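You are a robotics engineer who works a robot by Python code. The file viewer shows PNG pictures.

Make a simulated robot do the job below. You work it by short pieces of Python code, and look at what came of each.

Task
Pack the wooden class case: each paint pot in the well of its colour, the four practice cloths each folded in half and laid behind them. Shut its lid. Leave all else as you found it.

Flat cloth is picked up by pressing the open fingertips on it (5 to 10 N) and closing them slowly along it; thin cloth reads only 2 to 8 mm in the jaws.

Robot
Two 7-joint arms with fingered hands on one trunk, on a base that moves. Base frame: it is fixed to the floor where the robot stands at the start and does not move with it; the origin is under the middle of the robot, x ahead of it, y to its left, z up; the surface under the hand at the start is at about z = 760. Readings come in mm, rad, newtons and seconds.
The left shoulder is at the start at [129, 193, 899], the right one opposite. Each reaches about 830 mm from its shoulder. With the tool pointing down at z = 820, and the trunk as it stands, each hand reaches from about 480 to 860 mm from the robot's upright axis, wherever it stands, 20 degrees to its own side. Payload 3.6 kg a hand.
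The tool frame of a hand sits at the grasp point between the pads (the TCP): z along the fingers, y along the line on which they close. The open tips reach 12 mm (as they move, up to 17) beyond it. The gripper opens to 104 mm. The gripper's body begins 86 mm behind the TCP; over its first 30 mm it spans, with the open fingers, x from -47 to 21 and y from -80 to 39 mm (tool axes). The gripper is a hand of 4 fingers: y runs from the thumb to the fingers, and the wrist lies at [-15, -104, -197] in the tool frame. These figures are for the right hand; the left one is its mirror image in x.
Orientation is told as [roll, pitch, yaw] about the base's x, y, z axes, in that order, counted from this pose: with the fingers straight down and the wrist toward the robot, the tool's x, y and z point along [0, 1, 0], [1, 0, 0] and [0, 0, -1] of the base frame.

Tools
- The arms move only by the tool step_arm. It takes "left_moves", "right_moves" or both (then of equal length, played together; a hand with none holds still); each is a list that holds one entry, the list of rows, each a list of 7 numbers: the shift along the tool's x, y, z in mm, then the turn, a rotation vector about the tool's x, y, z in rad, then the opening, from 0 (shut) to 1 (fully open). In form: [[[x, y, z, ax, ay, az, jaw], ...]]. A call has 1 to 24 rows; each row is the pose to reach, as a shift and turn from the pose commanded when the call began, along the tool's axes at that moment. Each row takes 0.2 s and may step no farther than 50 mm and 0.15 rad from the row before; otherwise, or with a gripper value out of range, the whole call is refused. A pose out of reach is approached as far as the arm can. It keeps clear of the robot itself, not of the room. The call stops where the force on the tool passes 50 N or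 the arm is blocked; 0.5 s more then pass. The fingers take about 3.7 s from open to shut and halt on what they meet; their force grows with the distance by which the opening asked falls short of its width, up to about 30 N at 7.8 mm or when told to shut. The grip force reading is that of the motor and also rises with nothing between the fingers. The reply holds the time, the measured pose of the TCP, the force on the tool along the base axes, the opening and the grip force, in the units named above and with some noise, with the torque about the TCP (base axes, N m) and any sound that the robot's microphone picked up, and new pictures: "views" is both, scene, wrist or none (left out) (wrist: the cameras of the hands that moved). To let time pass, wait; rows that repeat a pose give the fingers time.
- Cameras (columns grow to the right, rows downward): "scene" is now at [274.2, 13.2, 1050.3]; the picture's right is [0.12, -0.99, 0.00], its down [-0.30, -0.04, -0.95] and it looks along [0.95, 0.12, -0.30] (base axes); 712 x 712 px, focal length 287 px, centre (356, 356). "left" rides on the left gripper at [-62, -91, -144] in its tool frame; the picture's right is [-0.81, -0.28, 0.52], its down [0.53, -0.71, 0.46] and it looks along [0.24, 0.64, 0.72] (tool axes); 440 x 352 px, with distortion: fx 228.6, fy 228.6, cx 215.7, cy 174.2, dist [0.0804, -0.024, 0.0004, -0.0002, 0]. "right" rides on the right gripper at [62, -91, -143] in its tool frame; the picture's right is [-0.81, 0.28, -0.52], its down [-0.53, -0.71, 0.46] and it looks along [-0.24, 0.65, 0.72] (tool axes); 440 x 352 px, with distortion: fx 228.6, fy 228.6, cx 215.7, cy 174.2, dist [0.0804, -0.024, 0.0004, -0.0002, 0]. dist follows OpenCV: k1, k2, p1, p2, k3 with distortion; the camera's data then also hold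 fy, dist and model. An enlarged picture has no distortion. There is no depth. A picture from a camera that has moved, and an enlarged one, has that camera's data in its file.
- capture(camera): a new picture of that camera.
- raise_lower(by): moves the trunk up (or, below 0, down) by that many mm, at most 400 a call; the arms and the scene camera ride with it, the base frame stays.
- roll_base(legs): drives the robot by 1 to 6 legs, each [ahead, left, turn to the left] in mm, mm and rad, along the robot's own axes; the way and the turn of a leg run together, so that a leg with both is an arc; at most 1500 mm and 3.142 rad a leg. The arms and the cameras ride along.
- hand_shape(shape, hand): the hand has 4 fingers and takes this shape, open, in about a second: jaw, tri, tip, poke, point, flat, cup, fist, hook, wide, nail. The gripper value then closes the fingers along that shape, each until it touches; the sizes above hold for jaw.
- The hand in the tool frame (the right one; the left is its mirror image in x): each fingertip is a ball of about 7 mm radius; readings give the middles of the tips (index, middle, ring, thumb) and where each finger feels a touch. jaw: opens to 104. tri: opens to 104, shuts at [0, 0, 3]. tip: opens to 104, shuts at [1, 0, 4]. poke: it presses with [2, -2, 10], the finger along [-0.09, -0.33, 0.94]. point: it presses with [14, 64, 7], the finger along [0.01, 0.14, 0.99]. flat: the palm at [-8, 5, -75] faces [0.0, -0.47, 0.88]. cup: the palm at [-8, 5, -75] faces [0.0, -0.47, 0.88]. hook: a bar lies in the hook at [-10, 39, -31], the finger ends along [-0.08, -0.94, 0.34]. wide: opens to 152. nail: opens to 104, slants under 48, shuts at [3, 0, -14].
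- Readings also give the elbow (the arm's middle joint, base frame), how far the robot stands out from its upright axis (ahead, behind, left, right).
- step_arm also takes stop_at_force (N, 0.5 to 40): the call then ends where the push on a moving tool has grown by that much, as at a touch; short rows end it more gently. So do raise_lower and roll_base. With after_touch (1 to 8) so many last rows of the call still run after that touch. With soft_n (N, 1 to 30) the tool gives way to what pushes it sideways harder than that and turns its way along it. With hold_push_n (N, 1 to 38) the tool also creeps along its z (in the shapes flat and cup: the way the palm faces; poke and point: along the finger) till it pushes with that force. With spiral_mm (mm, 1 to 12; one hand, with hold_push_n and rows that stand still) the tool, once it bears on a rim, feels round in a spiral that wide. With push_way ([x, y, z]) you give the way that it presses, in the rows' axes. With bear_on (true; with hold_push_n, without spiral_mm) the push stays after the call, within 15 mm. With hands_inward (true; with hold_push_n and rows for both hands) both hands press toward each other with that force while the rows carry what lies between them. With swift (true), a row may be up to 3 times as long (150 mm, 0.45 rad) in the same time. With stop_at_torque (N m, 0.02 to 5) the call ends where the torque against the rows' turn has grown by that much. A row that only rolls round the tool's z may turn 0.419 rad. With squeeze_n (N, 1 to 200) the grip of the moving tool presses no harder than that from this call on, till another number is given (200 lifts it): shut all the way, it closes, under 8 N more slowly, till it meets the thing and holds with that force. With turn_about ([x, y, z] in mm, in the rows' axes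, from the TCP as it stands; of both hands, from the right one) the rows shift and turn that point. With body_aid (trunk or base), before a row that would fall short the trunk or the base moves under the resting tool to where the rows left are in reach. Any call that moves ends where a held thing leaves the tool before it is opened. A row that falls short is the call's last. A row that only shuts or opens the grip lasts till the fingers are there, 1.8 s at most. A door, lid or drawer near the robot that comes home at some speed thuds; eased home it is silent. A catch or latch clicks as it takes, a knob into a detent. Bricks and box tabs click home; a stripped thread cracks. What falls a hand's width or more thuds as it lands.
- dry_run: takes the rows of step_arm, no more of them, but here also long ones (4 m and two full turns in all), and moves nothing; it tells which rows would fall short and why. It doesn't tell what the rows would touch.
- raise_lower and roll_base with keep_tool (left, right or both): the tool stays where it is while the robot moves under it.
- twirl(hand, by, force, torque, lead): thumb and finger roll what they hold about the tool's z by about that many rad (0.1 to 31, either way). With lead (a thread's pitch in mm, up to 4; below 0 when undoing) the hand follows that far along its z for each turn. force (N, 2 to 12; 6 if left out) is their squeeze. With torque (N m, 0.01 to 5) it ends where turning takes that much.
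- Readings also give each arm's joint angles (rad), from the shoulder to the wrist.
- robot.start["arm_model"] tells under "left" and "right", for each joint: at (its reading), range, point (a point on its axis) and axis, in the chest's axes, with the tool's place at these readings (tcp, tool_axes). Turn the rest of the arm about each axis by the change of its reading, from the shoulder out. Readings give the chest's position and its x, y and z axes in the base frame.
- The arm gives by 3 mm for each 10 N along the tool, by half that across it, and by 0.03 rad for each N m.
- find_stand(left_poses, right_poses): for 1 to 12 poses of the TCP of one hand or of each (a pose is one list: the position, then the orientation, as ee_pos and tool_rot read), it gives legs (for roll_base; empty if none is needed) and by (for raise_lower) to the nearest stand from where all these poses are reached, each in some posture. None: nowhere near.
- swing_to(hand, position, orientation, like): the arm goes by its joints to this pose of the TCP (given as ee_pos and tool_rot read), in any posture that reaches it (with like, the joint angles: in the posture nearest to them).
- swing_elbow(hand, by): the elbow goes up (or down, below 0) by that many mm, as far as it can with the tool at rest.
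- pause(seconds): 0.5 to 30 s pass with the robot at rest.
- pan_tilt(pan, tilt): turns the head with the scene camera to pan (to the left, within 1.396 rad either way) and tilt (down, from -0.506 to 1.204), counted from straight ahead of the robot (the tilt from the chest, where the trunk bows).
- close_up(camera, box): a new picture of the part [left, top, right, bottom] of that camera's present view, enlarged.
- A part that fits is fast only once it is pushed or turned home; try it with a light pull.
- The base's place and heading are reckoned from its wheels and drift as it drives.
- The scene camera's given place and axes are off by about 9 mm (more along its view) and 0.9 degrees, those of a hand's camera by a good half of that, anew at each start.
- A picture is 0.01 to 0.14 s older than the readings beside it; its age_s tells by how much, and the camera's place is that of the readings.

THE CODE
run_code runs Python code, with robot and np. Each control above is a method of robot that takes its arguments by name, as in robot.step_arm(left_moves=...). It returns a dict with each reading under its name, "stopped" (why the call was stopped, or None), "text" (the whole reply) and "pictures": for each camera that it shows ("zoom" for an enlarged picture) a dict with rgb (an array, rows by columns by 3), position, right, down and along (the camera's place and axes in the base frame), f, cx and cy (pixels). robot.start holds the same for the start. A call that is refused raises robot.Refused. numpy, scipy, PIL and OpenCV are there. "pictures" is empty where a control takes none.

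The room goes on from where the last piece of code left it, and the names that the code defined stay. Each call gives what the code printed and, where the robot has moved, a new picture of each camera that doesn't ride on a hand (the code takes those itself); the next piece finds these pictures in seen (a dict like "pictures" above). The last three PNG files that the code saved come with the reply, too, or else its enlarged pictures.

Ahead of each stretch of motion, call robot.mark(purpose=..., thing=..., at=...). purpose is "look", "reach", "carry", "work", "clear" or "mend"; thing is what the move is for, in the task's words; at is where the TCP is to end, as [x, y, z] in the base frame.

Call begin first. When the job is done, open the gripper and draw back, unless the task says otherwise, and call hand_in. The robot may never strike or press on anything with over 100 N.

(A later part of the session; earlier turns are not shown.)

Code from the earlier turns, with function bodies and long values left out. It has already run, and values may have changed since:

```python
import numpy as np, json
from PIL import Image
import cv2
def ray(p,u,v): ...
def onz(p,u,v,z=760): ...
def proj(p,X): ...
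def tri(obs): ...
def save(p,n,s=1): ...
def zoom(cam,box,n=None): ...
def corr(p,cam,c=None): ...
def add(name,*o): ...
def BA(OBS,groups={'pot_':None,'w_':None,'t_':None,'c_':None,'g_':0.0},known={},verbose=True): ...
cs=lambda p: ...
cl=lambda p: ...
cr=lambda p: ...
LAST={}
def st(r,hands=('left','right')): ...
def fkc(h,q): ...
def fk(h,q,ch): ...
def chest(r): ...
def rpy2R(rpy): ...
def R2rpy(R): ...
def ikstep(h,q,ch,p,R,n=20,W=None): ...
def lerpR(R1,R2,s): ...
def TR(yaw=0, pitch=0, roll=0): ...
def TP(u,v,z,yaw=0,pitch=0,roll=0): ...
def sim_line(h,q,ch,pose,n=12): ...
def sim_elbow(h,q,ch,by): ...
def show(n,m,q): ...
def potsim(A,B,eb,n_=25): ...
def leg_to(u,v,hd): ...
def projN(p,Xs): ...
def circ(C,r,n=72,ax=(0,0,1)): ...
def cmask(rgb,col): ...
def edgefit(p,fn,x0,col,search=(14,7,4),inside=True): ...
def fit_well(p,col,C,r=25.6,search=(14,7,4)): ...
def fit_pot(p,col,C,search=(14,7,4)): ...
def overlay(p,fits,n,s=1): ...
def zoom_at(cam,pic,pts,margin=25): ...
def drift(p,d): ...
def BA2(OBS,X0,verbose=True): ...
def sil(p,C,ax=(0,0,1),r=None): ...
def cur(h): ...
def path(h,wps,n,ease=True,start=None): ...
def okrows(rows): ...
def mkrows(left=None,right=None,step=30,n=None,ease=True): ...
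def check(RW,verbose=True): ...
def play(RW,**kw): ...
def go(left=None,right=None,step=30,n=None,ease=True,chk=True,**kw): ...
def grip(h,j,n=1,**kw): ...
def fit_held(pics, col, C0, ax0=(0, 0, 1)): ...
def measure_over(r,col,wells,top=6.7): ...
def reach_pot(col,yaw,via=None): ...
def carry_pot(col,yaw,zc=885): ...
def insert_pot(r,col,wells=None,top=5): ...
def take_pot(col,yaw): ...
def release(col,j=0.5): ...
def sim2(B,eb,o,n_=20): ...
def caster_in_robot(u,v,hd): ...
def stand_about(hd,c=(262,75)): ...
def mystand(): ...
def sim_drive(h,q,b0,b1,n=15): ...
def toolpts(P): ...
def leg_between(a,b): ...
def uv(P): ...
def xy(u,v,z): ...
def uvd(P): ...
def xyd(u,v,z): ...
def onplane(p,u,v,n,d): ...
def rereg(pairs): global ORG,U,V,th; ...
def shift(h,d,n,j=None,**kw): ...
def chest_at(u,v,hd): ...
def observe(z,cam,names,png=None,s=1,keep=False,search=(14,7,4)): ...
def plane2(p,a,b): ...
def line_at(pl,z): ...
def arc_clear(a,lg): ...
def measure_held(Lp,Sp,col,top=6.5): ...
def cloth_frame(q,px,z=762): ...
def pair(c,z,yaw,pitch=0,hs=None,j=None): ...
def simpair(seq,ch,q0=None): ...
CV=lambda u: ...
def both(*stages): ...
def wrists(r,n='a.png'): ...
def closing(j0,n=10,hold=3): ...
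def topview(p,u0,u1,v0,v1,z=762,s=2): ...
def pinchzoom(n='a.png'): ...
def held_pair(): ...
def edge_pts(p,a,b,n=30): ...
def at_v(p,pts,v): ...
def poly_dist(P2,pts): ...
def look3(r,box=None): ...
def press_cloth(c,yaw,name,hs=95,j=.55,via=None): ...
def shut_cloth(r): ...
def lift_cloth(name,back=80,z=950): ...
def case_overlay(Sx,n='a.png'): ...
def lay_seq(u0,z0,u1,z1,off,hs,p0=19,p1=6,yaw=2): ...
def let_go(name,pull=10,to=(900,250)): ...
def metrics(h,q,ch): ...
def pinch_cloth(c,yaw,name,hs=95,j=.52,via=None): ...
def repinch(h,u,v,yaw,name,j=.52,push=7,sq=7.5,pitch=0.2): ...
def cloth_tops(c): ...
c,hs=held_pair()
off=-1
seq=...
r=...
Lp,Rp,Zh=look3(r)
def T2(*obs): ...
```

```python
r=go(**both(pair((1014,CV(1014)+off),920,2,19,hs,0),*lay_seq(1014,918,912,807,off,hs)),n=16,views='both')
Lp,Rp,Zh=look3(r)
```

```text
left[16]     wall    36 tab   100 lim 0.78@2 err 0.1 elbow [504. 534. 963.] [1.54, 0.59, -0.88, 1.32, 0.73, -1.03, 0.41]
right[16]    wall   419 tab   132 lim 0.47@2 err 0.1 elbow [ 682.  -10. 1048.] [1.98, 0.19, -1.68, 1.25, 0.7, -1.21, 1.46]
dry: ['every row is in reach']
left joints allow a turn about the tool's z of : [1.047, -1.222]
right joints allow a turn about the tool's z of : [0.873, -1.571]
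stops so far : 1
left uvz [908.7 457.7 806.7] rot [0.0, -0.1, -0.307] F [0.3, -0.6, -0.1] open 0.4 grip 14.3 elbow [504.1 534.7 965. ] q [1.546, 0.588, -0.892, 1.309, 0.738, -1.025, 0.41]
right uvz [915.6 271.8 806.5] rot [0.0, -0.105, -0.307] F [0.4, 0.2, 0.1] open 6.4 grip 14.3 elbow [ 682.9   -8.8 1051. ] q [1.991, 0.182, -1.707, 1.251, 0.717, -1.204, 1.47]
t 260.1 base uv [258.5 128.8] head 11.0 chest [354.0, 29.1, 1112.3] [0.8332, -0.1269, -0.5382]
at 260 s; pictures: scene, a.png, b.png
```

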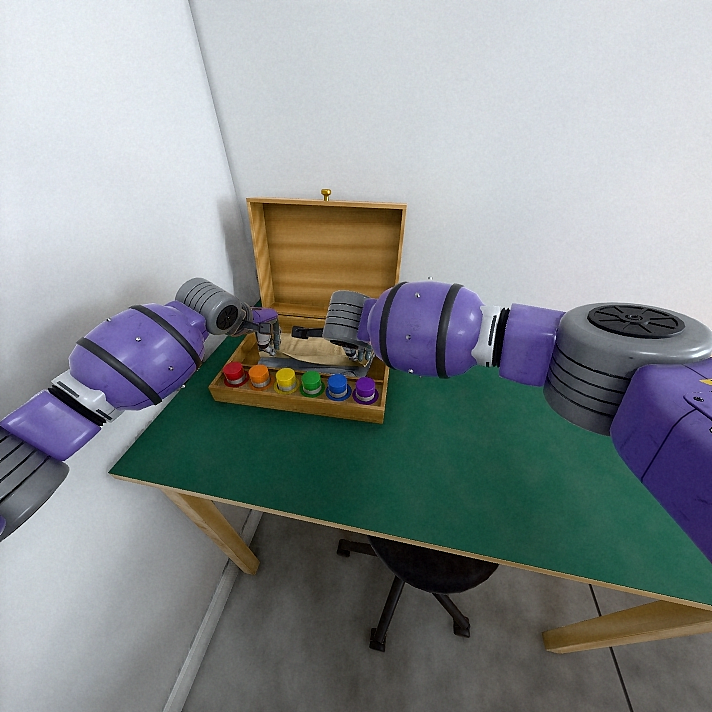

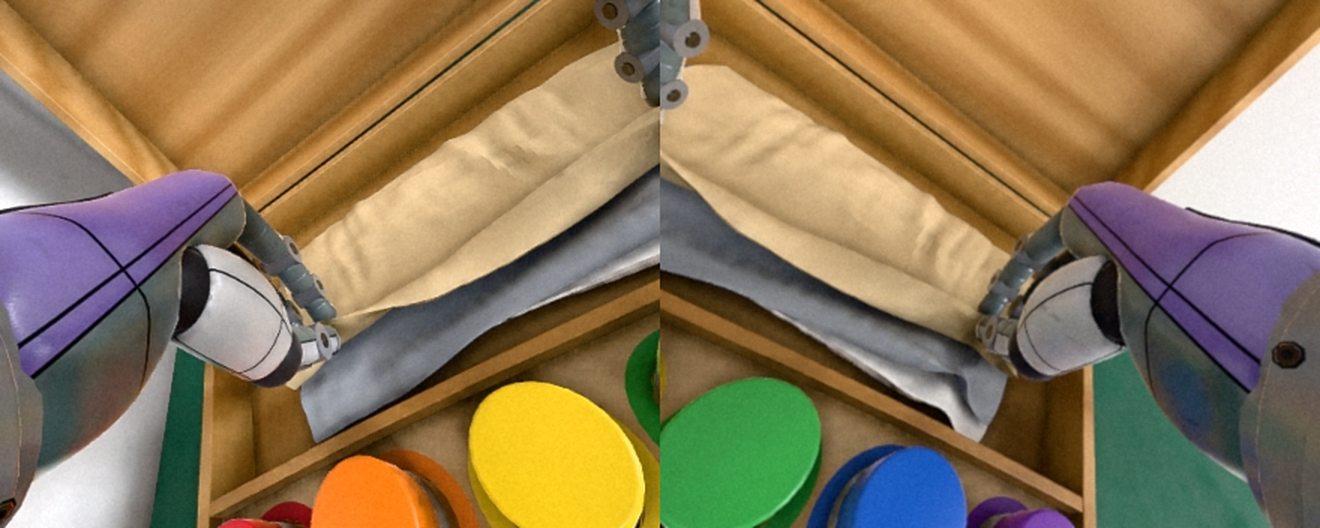

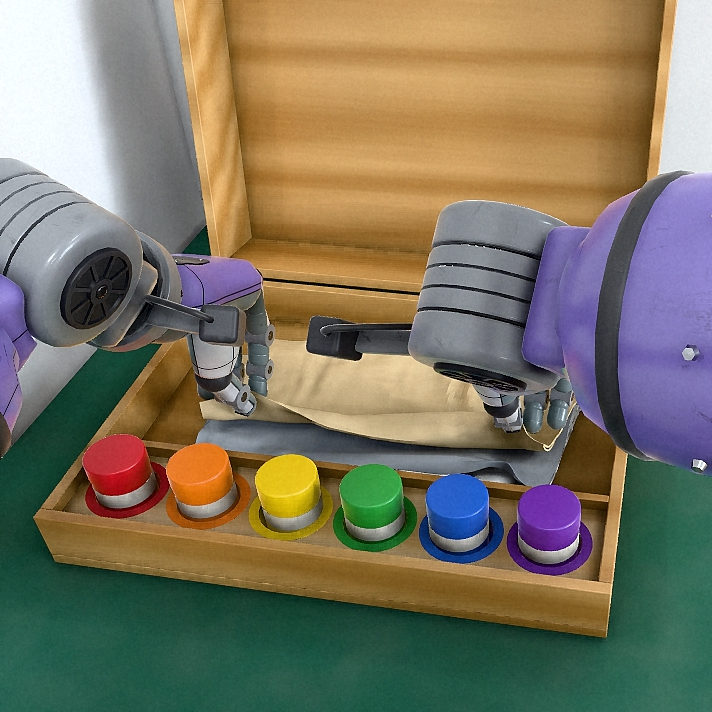

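```python
r=let_go('tan')
```

```text
left joints allow a turn about the tool's z of : [1.222, -1.222]
right joints allow a turn about the tool's z of : [1.047, -1.745]
stops so far : 1
left uvz [895.5 457.4 809.7] rot [0.0, -0.1, -0.307] F [0.5, -0.3, -0.3] open 26.4 grip 0.0 elbow [493.8 545.9 966. ] q [1.538, 0.637, -0.909, 1.391, 0.744, -1.042, 0.456]
right uvz [902.3 271.9 810.2] rot [0.0, -0.105, -0.307] F [0.4, 0.0, 0.0] open 27.8 grip 0.1 elbow [ 683.9  -14.8 1052. ] q [1.995, 0.202, -1.702, 1.325, 0.705, -1.248, 1.501]
t 261.7 base uv [258.5 128.8] head 11.0 chest [354.1, 29.1, 1111.6] [0.8328, -0.1269, -0.5388]
left[10]     wall    19 tab   110 lim 0.69@6 err 0.1 elbow [540. 515. 997.] [1.71, 0.5, -0.93, 1.52, 0.72, -1.32, 0.6]
right[10]    wall   339 tab   148 lim 0.61@2 err 0.0 elbow [ 671. -144. 1104.] [2.16, 0.62, -1.63, 1.73, 0.84, -1.35, 1.4]
dry: ['every row is in reach']
left joints allow a turn about the tool's z of : [1.396, -1.745]
right joints allow a turn about the tool's z of : [1.92, -2.269]
stops so far : 1
left uvz [899.6 360.  905.4] rot [0.002, -0.112, -0.34] F [0.3, -0.2, -0.3] open 43.6 grip 0.1 elbow [538.3 512.9 994. ] q [1.686, 0.489, -0.911, 1.529, 0.693, -1.325, 0.597]
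right uvz [900.5 139.8 904.3] rot [0.002, -0.108, -0.34] F [0.4, -0.4, 0.1] open 46.6 grip 0.0 elbow [ 669.8 -145.1 1105. ] q [2.154, 0.627, -1.635, 1.733, 0.833, -1.34, 1.408]
t 264.1 base uv [258.4 128.7] head 11.0 chest [353.7, 29.2, 1113.7] [0.834, -0.127, -0.537]
at 264 s; pictures: scene, a.png, b.png, c.png
```

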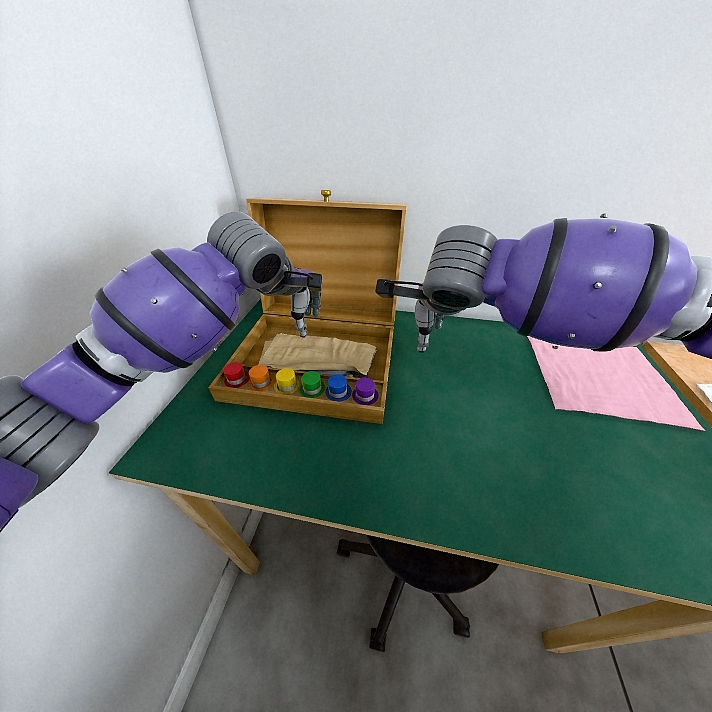

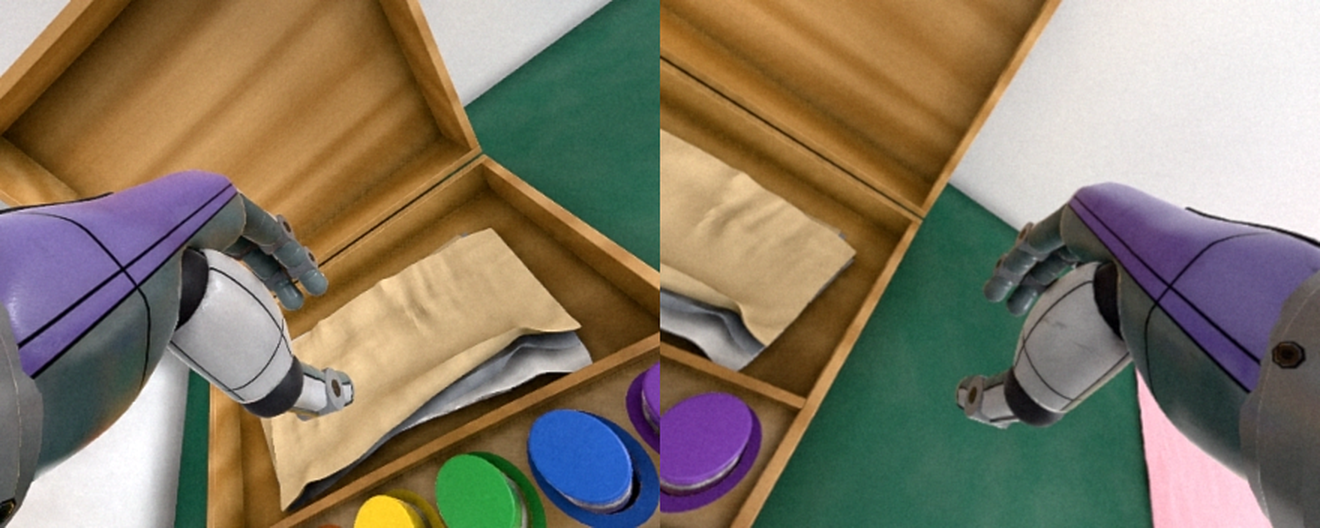

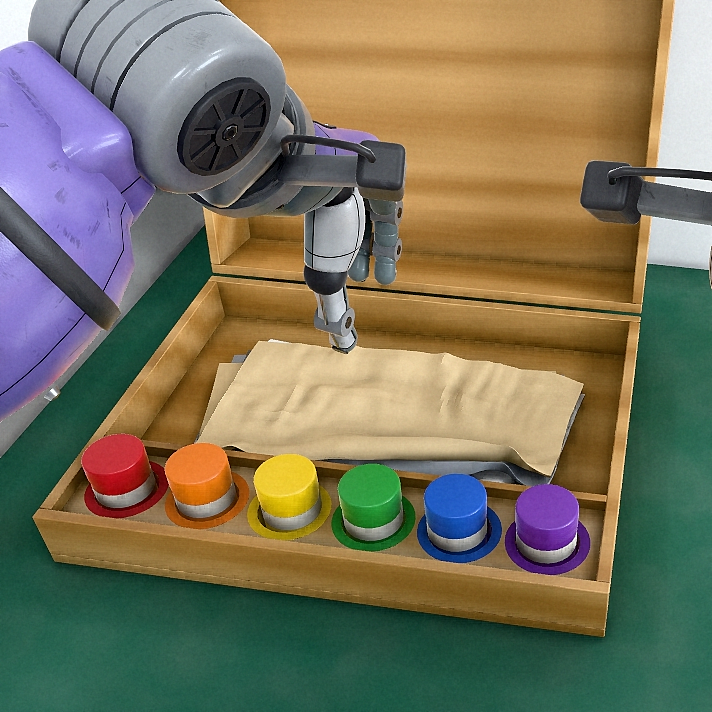

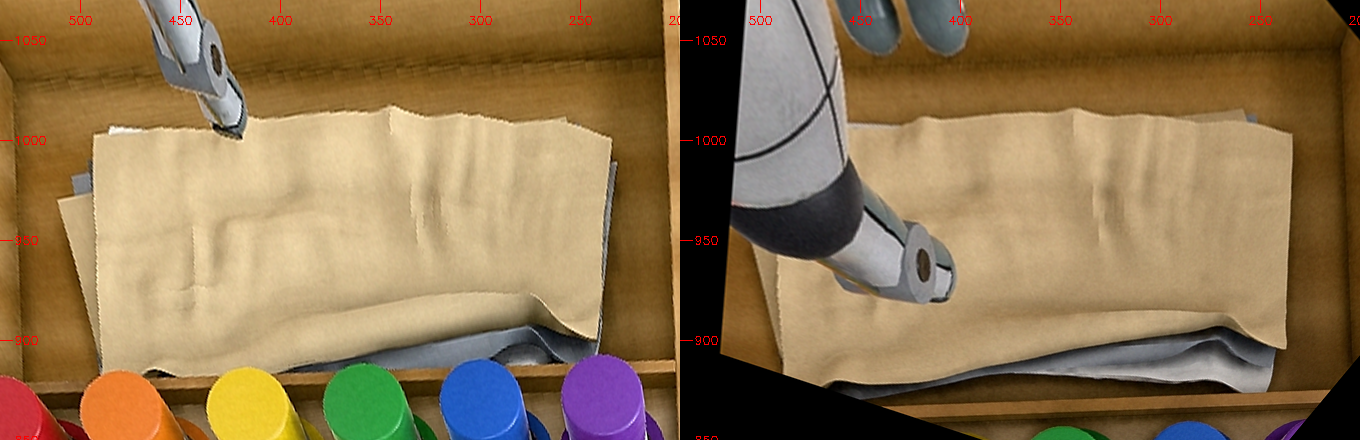

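```python
Sx=robot.capture(camera='scene')['pictures']['scene']
z1=zoom_at('scene',Sx,[xy(870,520,770),xy(1030,520,770),xy(1030,420,790),xy(870,420,790)],2)
z2=zoom_at('scene',Sx,[xy(870,320,770),xy(1030,320,770),xy(1030,220,790),xy(870,220,790)],2)
Image.fromarray(np.hstack([z1['rgb'],z2['rgb']])).save('a.png')
zl1=zoom('left',[150,230,290,342]);zl2=zoom('left',[280,135,420,247]);zr1=zoom('right',[0,130,160,258])
Image.fromarray(np.hstack([cv2.resize(a['rgb'],None,fx=1.2,fy=1.2,interpolation=cv2.INTER_CUBIC) for a in(zl1,zl2,zr1)])).save('b.png')
```

```text
at 264 s; pictures: a.png, b.png
```

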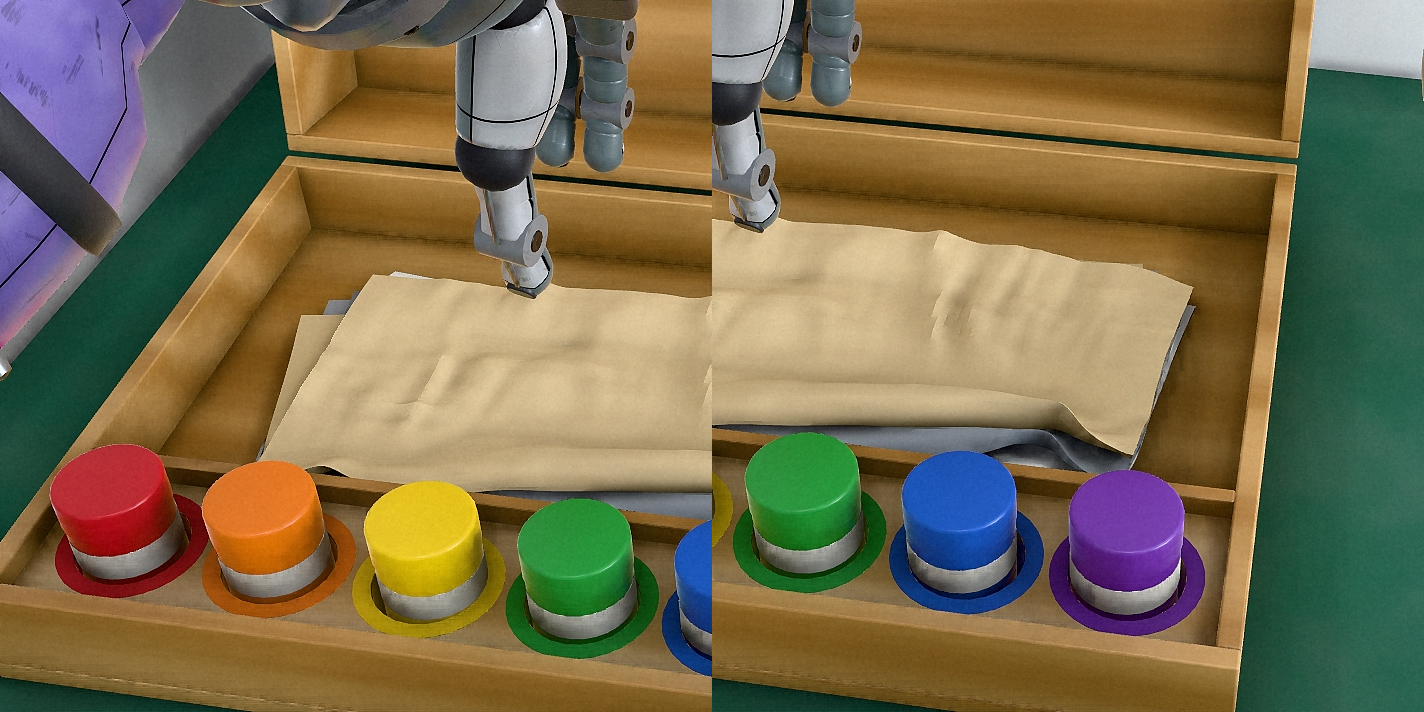

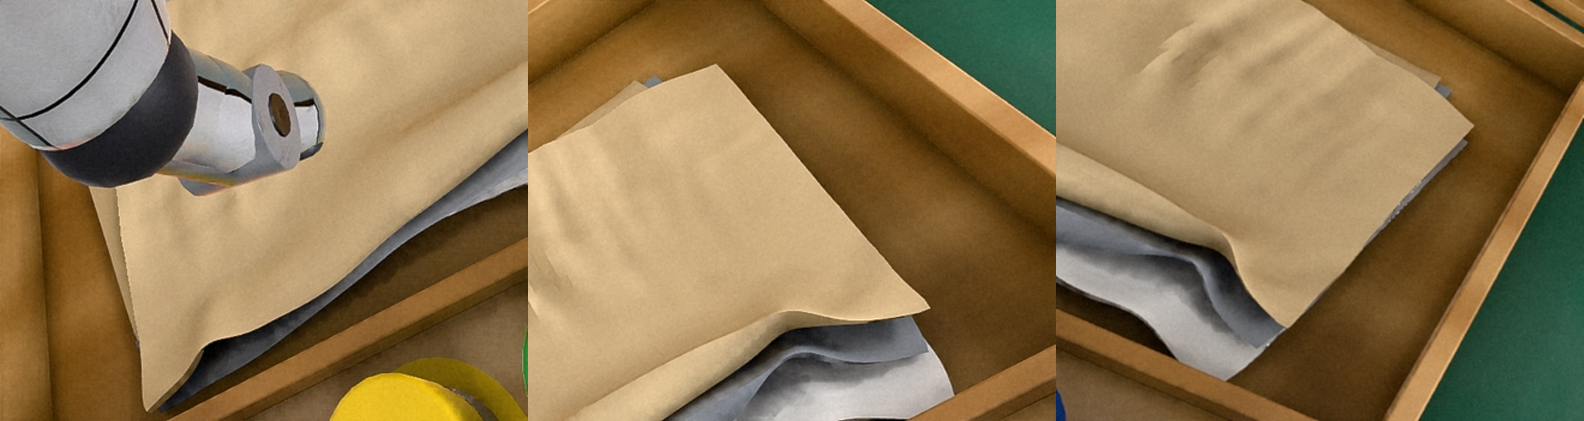

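```python
k=1.2
def P3(nm,*o):
    x,e=tri(list(o));print(nm,uv(x).round(1),e);return uv(x)
a=P3('top R',(cs(z2),1193-712,287),(cl(zl2),(716-528)/k,65/k),(cr(zr1),(1473-1056)/k,126/k))
b=P3('bot R',(cs(z2),1142-712,264),(cl(zl2),(638-528)/k,81/k),(cr(zr1),(1441-1056)/k,76/k))
f=P3('fold R',(cs(z2),1132-712,453),(cl(zl2),(929-528)/k,308/k),(cr(zr1),(1287-1056)/k,327/k))
P3('fold L',(cs(z1),262,462),(cl(zl1),148/k,411/k))
P3('bulge R',(cs(z2),1060-712,402),(cl(zl2),(785-528)/k,312/k),(cr(zr1),(1226-1056)/k,236/k))
print(np.linalg.norm(a-b))
for zz in(770,773,776): print(zz,uv(onz(cs(z1),373,275,zz+2)).round(),uv(onz(cs(z1),300,315,zz)).round(),'grey',uv(onz(cs(z1),328,300,zz-2)).round(),uv(onz(cs(z1),357,291,zz-1)).round())
```

```text
top R [1003.1  234.2  774.3] [0.4, 0.4, 0.3]
bot R [1019.6  257.8  770.2] [0.9, 0.7, 1.1]
fold R [891.1 240.3 786.8] [0.4, 0.5, 0.4]
fold L [863.7 472.8 796. ] [0.1, 0.1]
bulge R [903.4 269.2 795.1] [0.4, 0.4, 0.5]
29.090201954282833
770 [1007.  495.  772.] [977. 516. 770.] grey [991. 510. 768.] [998. 500. 769.]
773 [1003.  493.  775.] [973. 514. 773.] grey [988. 508. 771.] [995. 498. 772.]
776 [1000.  491.  778.] [970. 512. 776.] grey [984. 506. 774.] [991. 496. 775.]
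at 264 s; pictures: none, as the robot has not moved
```

```python
for pit in(4,8,12):
    print('pitch',pit)
    A={'left':TP(992,474,830,2,pit),'right':TP(992,254,830,2,pit)}
    B={'left':TP(992,474,783,2,pit),'right':TP(992,254,783,2,pit)}
    C={'left':TP(974,491,783,2,pit),'right':TP(1007,271,783,2,pit)}
    Q=simpair([('a',A),('b',B),('c',C)],chest(LAST))
print(LAST['left_fingertips'],LAST['right_fingertips'])
```

```text
pitch 4
left
a            wall    58 tab   124 lim 0.46@4 err 0.0 elbow [ 587.  447. 1032.] [1.85, 0.24, -0.87, 0.49, 0.9, -0.88, -0.02]
b            wall   103 tab   113 lim 0.16@4 err 1.6 elbow [ 598.  414. 1035.] [1.86, 0.13, -0.83, 0.19, 0.97, -0.71, -0.21]
c            wall    86 tab   107 lim 0.24@4 err 0.1 elbow [ 570.  465. 1002.] [1.74, 0.31, -0.86, 0.57, 0.9, -0.82, -0.02]
right
a            wall   345 tab   159 lim 0.47@2 err 0.0 elbow [ 678.   26. 1061.] [2.01, 0.07, -1.64, 0.79, 0.9, -1.02, 1.11]
b            wall   429 tab   112 lim 0.42@2 err 0.0 elbow [ 671.   40. 1037.] [1.93, 0.02, -1.66, 0.68, 0.87, -0.93, 1.11]
c            wall   430 tab   112 lim 0.16@4 err 2.7 elbow [ 641.  111. 1035.] [1.91, -0.22, -1.59, 0.19, 0.97, -0.8, 0.85]
pitch 8
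left
a            wall    57 tab   123 lim 0.65@4 err 0.0 elbow [ 572.  469. 1012.] [1.77, 0.32, -0.88, 0.68, 0.86, -0.85, 0.08]
b            wall    94 tab   101 lim 0.50@4 err 0.1 elbow [ 575.  451. 1000.] [1.74, 0.26, -0.87, 0.53, 0.88, -0.72, -0.0]
c            wall    79 tab    95 lim 0.51@4 err 0.0 elbow [555. 481. 986.] [1.67, 0.37, -0.87, 0.72, 0.86, -0.77, 0.07]
right
a            wall   344 tab   151 lim 0.51@2 err 0.0 elbow [ 680.   14. 1059.] [2.01, 0.11, -1.66, 0.89, 0.79, -1.02, 1.22]
b            wall   426 tab   104 lim 0.47@2 err 0.0 elbow [ 673.   26. 1034.] [1.93, 0.07, -1.69, 0.79, 0.75, -0.94, 1.25]
c            wall   428 tab   104 lim 0.31@2 err 0.1 elbow [ 657.   75. 1031.] [1.91, -0.1, -1.66, 0.48, 0.82, -0.84, 1.09]
pitch 12
left
a            wall    57 tab   119 lim 0.71@6 err 0.0 elbow [559. 483. 998.] [1.72, 0.38, -0.88, 0.81, 0.81, -0.79, 0.16]
b            wall    87 tab    89 lim 0.65@4 err 0.0 elbow [561. 468. 984.] [1.67, 0.33, -0.89, 0.68, 0.83, -0.68, 0.1]
c            wall    73 tab    84 lim 0.66@4 err 0.0 elbow [542. 493. 974.] [1.62, 0.42, -0.88, 0.83, 0.82, -0.71, 0.14]
right
a            wall   344 tab   141 lim 0.54@2 err 0.0 elbow [ 681.    5. 1056.] [2.0, 0.14, -1.69, 0.98, 0.69, -1.02, 1.33]
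b            wall   424 tab    94 lim 0.50@2 err 0.0 elbow [ 675.   17. 1031.] [1.92, 0.1, -1.71, 0.88, 0.63, -0.94, 1.37]
c            wall   426 tab    94 lim 0.37@2 err 0.1 elbow [ 664.   56. 1028.] [1.91, -0.03, -1.7, 0.63, 0.69, -0.86, 1.26]
[[-5.9, 31.0, 3.5], [11.5, 29.8, 3.4], [28.5, 30.1, 0.1], [0.2, -30.6, 2.9]] [[5.8, 29.7, 4.4], [-10.7, 30.3, 3.8], [-27.9, 29.9, 0.2], [-0.4, -30.9, 3.0]]
at 264 s; pictures: none, as the robot has not moved
```

```python
BEFORE=Zh
robot.mark(purpose='mend',thing='tan practice cloth (square its layers)',at=xy(996,476,786).tolist())
r=go(left=[(*TP(960,430,880,2,9),.2),(*TP(993,474,825,2,10),0),(*TP(996,476,795,2,10),0)],
     right=[(*TP(960,215,880,2,9),.2),(*TP(991,254,825,2,10),0),(*TP(994,256,795,2,10),0)],n=12,views='both')
Lp,Rp,Zh=look3(r)
```

```text
left[12]     wall    57 tab   105 lim 0.56@4 err 0.0 elbow [572. 459. 999.] [1.73, 0.29, -0.87, 0.59, 0.87, -0.72, 0.03]
right[12]    wall   348 tab   111 lim 0.48@2 err 0.0 elbow [ 675.   22. 1039.] [1.94, 0.08, -1.69, 0.84, 0.71, -0.95, 1.29]
dry: ['every row is in reach']
left joints allow a turn about the tool's z of : [0.0, -0.873]
right joints allow a turn about the tool's z of : [0.524, -0.698]
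stops so far : 1
left uvz [995.5 475.3 794. ] rot [-0.002, -0.169, -0.316] F [0.3, -0.3, 0.0] open 0.0 grip 3.1 elbow [572.4 459.3 998. ] q [1.735, 0.288, -0.864, 0.59, 0.878, -0.726, 0.009]
right uvz [993.6 255.9 794.9] rot [0.002, -0.171, -0.311] F [0.2, 0.1, 0.3] open 0.0 grip 3.1 elbow [ 676.6   20.8 1039. ] q [1.951, 0.084, -1.696, 0.85, 0.719, -0.958, 1.292]
t 267.0 base uv [258.4 128.7] head 11.0 chest [354.0, 29.1, 1111.6] [0.8329, -0.1268, -0.5387]
at 267 s; pictures: scene, a.png, b.png
```

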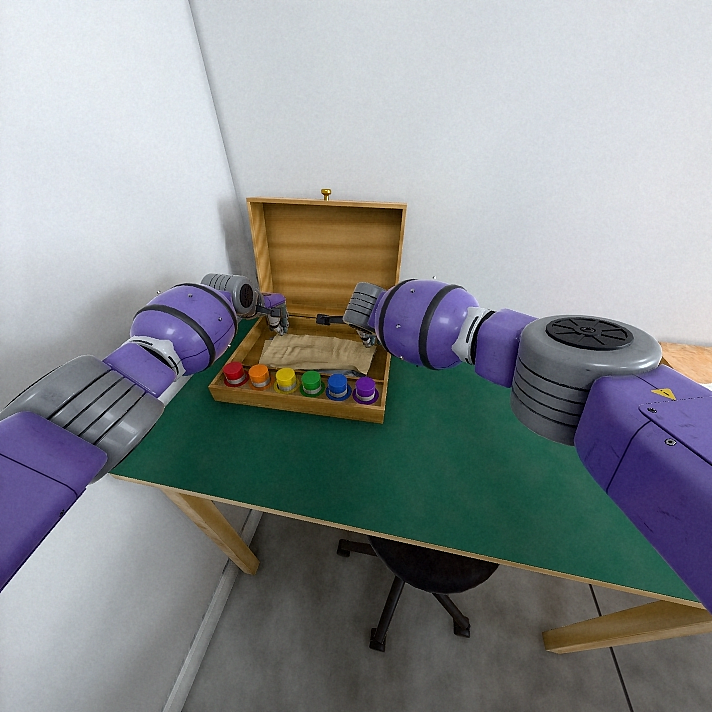

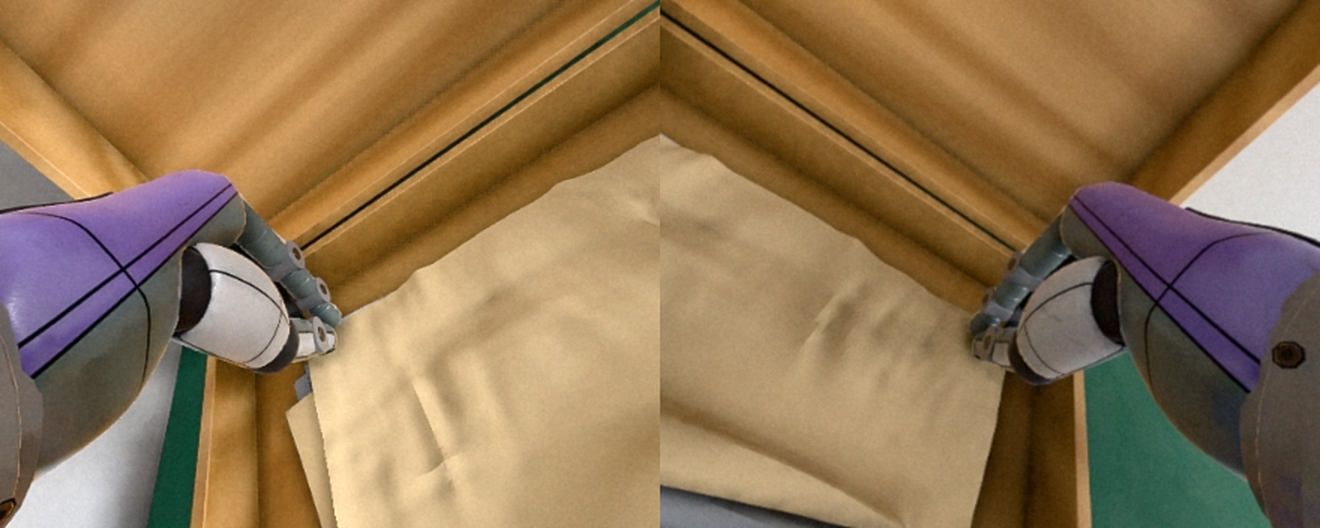

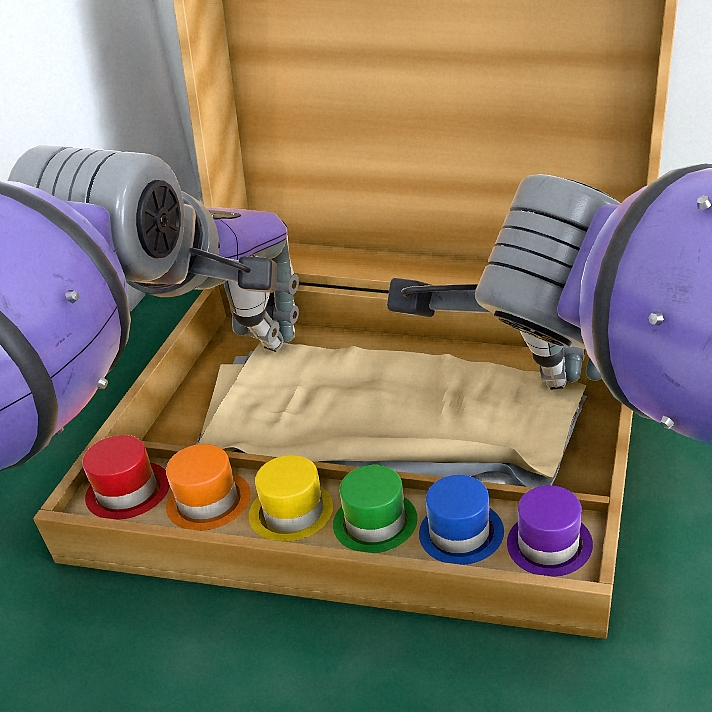

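```python
def stroke(dl,dr,still=4,n=5,push=1.3):
    RW={}
    for h,d in(('left',dl),('right',dr)):
        if d is None: continue
        R=cur(h)[1];RW[h]=np.array([[0,0,0,0,0,0,0]]*still+[[*(xyd(d[0]*f,d[1]*f,0)@R),0,0,0,0] for f in np.arange(1,n+1)/n],float)
    return play(RW,hold_push_n=push,views='both')
def stackview(r,n='c.png'):
    Lp,Rp,Z=look3(r)
    Image.fromarray(np.vstack([topview(cs(a),850,1050,205,545,774,2.6) for a in(BEFORE,Z)])).save(n);return Lp,Rp,Z
r=stroke((-8,9),(9,10));Lp,Rp,Zh=stackview(r)
```

```text
left joints allow a turn about the tool's z of : [0.0, -0.873]
right joints allow a turn about the tool's z of : [0.349, -0.524]
stops so far : 1
left uvz [989.  484.9 789. ] rot [-0.003, -0.169, -0.316] F [0.5, -0.5, -0.3] open 0.0 grip 14.3 elbow [565.9 468.6 992. ] q [1.709, 0.321, -0.857, 0.634, 0.88, -0.73, 0.009]
right uvz [1003.5  265.6  790.4] rot [0.002, -0.169, -0.311] F [0.3, -0.1, 0.3] open 0.0 grip 3.2 elbow [ 668.5   46.6 1034. ] q [1.934, 0.0, -1.679, 0.682, 0.747, -0.902, 1.218]
t 269.3 base uv [258.5 128.8] head 11.0 chest [354.1, 29.0, 1111.6] [0.8329, -0.1268, -0.5388]
at 269 s; pictures: scene, a.png, b.png, c.png
```

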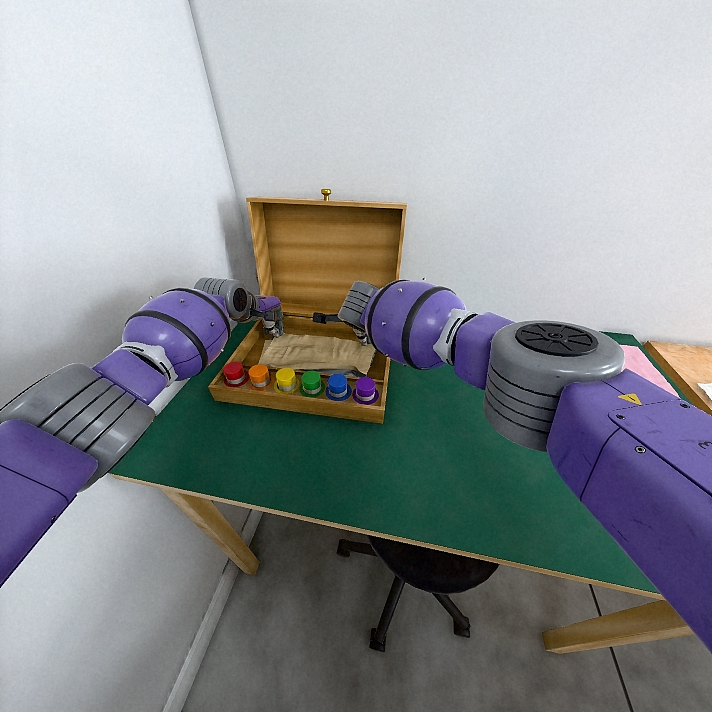

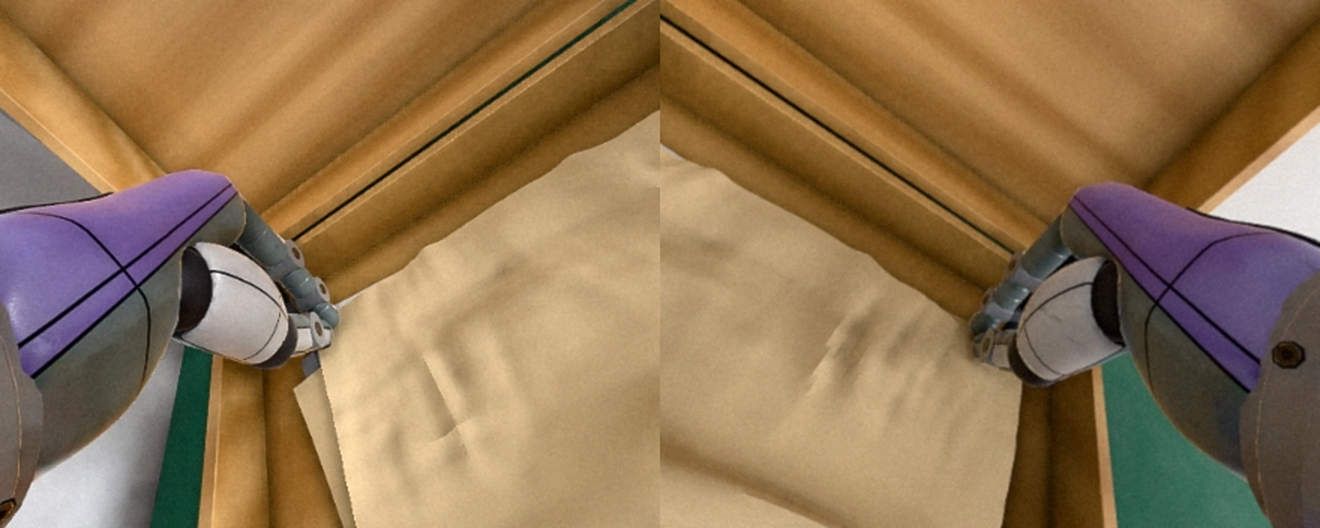

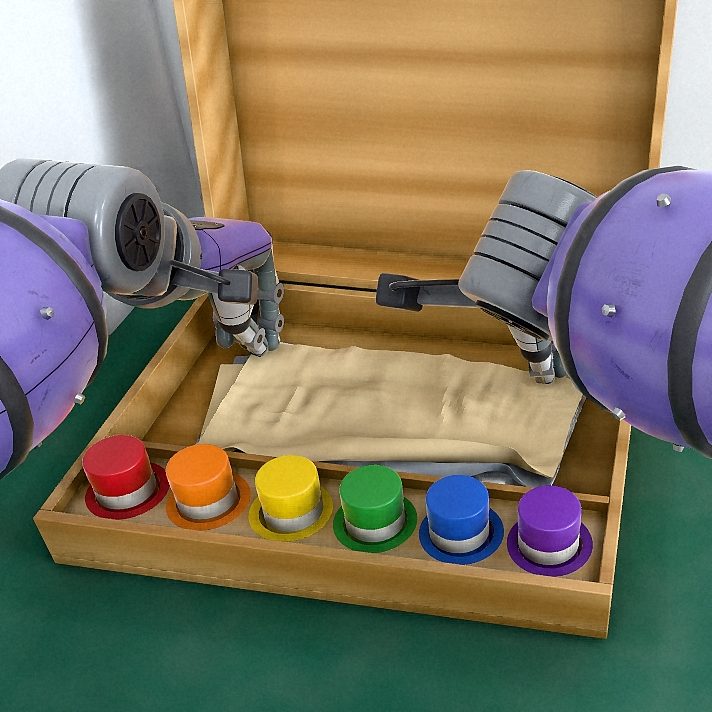

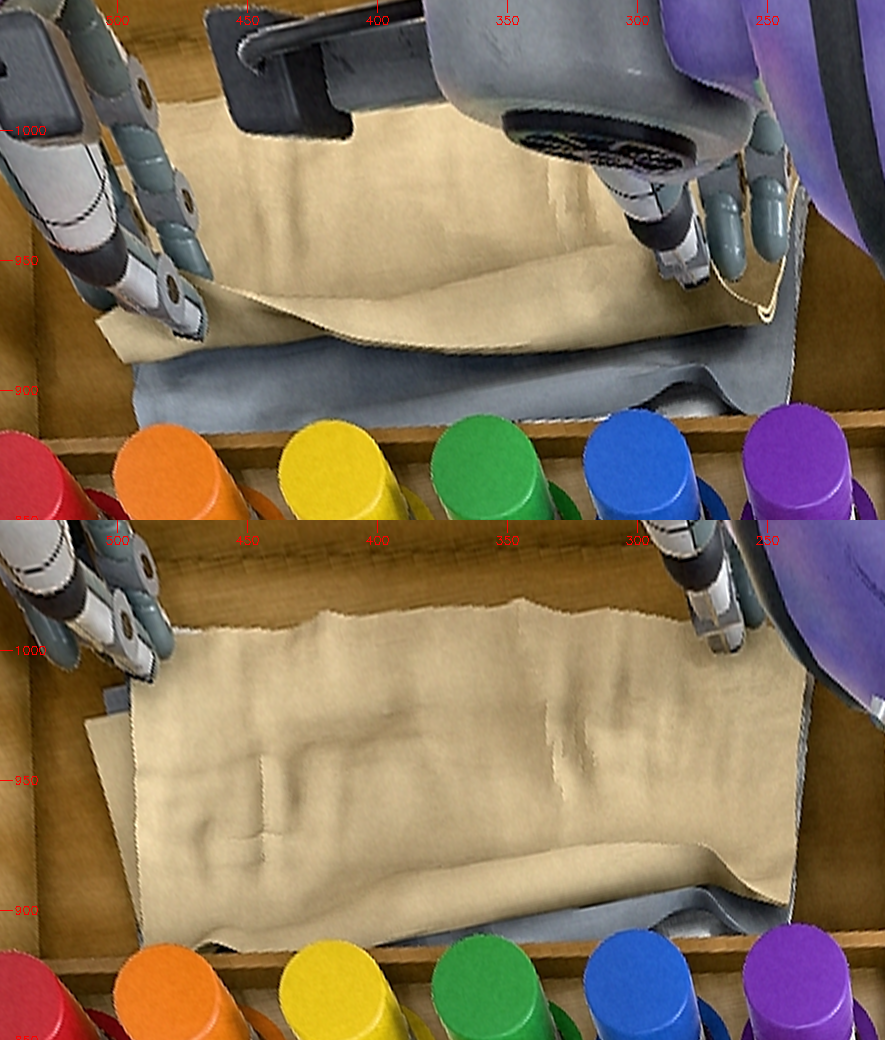

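```python
BEFORE=Zh
RW={}
for h,tgt in(('left',(990,470)),('right',(991,260))):
    p,R=cur(h);a=uv(p);f=lambda s,z:[*(xyd((tgt[0]-a[0])*s,(tgt[1]-a[1])*s,z-a[2])@R),0,0,0,0]
    RW[h]=np.array([f(.5,790),f(1,790),f(1,787)]+[f(1,786)]*6)
r=play(RW,hold_push_n=1.5,views='both');print(r['text'][-900:]);Lp,Rp,Zh=stackview(r)
```

```text
left_mean force : [0.25, -0.36, 1.57]
right_mean force : [0.2, 0.58, 2.19]
left joints allow a turn about the tool's z of : [0.175, -0.873]
right joints allow a turn about the tool's z of : [0.349, -0.698]
stops so far : 1
left uvz [990.4 469.  783.1] rot [-0.002, -0.171, -0.316] F [0.3, -0.3, 2.5] open 0.0 grip 14.2 elbow [566.  462.3 986.9] q [1.696, 0.302, -0.866, 0.651, 0.84, -0.724, 0.059]
right uvz [990.5 260.3 785. ] rot [0.002, -0.169, -0.311] F [0.7, 0.3, 1.2] open 0.0 grip 14.1 elbow [ 673.6   26.1 1032. ] q [1.929, 0.066, -1.689, 0.826, 0.696, -0.951, 1.299]
t 271.5 base uv [258.5 128.8] head 11.0 chest [353.8, 29.1, 1111.6] [0.833, -0.1269, -0.5385]
0.0, 245.0, 986.9]
right_ee_pos: [1022.1, -87.7, 785.0]
right_tool_rot: [0.002, -0.169, -0.311]
right_wrist_force: [0.7, 0.3, 1.2]
right_mean force: [0.2, 0.58, 2.19]
right_ft_torque: [0.01, 0.05, -0.02]
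right_opening: 0.0
right_grip_force: 14.1
right_shape: jaw
right_fingertips: [[6.4, 1.6, 3.5], [-11.2, 0.9, 2.7], [-27.7, -0.5, 1.3], [-2.0, -2.9, 0.3]]
right_joint angles: [1.929, 0.066, -1.689, 0.826, 0.696, -0.951, 1.299]
right_elbow: [645.0, -202.0, 1032.0]
left joints allow a turn about the tool's z of: [0.175, -0.873]
right joints allow a turn about the tool's z of: [0.349, -0.698]
trunk travel left (down, up): [-333.0, 203.0]
robot x, y, heading: [288.4, 34.0, -0.151]
stands out: [820.0, 280.0, 340.0, 260.0]
chest position: [353.8, 29.1, 1111.6]
chest axes: [[0.833, -0.1269, -0.5385], [0.1506, 0.9886, 0.0], [0.5324, -0.0811, 0.8426]]
head pan, tilt: [-0.002, 0.719]
stops so far: 1
at 272 s; pictures: scene, a.png, b.png, c.png
```

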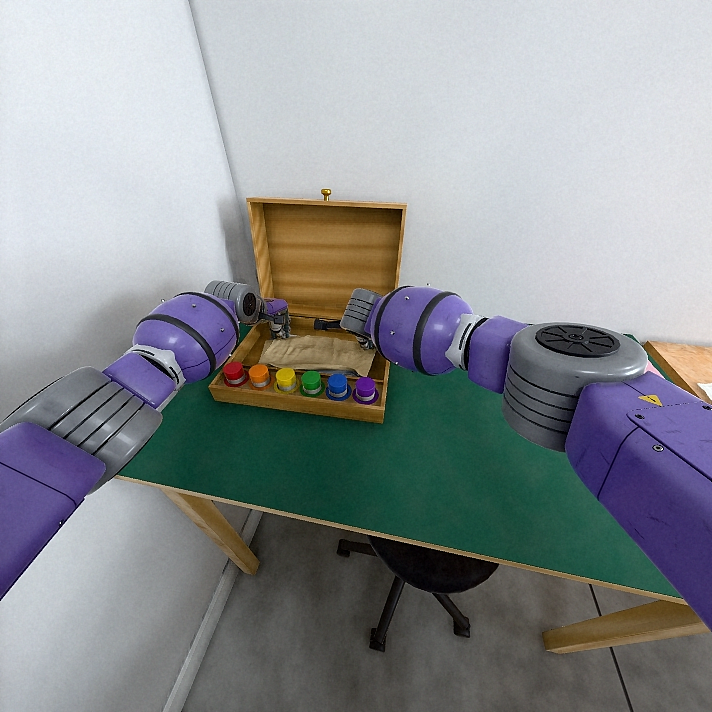

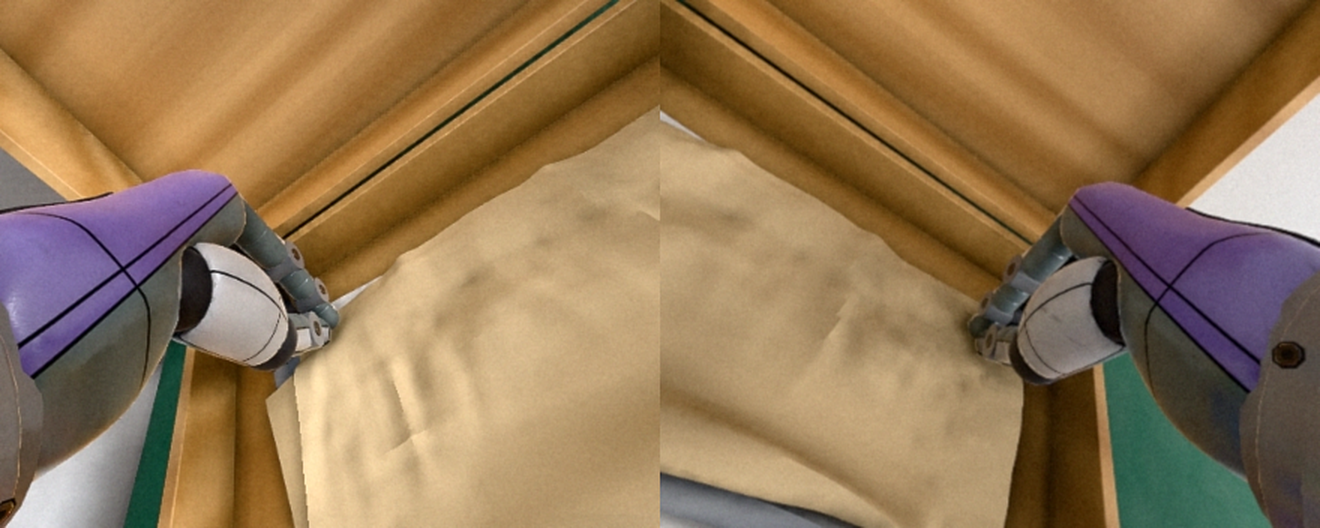

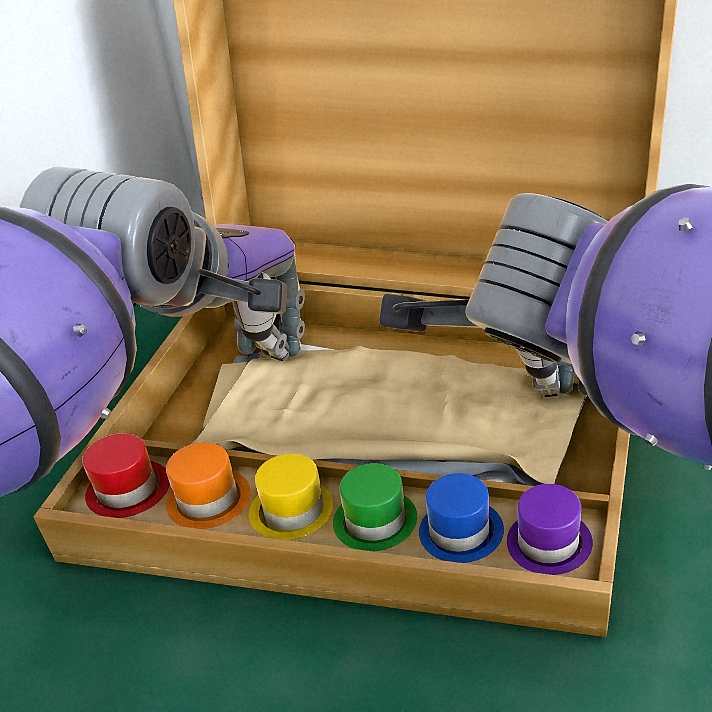

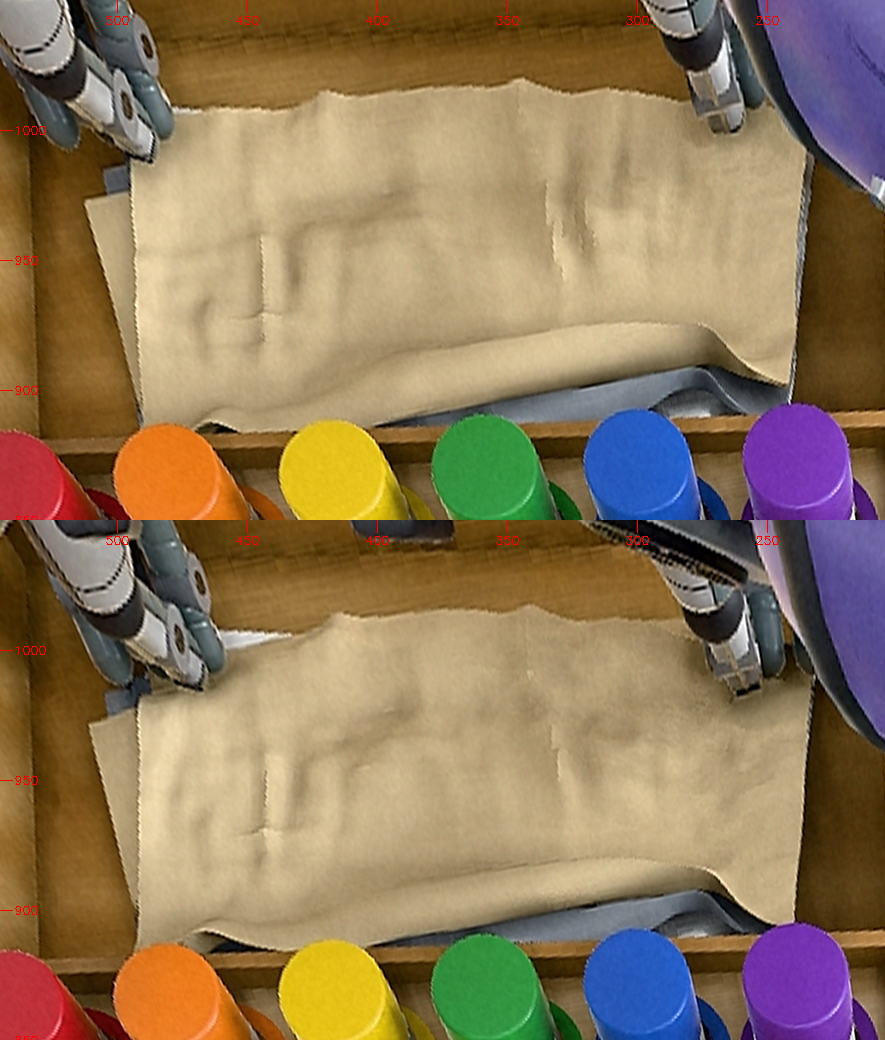

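```python
Sx=r['pictures']['scene']
z1=zoom_at('scene',Sx,[xy(870,520,770),xy(1030,520,770),xy(1030,420,790),xy(870,420,790)],2)
z2=zoom_at('scene',Sx,[xy(870,320,770),xy(1030,320,770),xy(1030,220,790),xy(870,220,790)],2)
Image.fromarray(np.hstack([z1['rgb'],z2['rgb']])).save('a.png')
zl1=zoom('left',[160,175,280,271]);zr1=zoom('right',[160,175,280,271])
Image.fromarray(np.hstack([cv2.resize(a['rgb'],None,fx=1.5,fy=1.5,interpolation=cv2.INTER_CUBIC) for a in(zl1,zr1)])).save('b.png')
print(LAST['left_fingertips'],LAST['right_fingertips'],[ (k,LAST[k]) for k in LAST if 'touch' in k])
```

```text
[[-4.9, 6.3, 4.8], [11.5, 3.6, 2.4], [27.0, -1.0, 0.0], [0.6, 0.2, 1.2]] [[6.4, 1.6, 3.5], [-11.2, 0.9, 2.7], [-27.7, -0.5, 1.3], [-2.0, -2.9, 0.3]] [('left_touch', [None, None, None, [-3.7, -14.4, 11.9]])]
at 272 s; pictures: a.png, b.png
```

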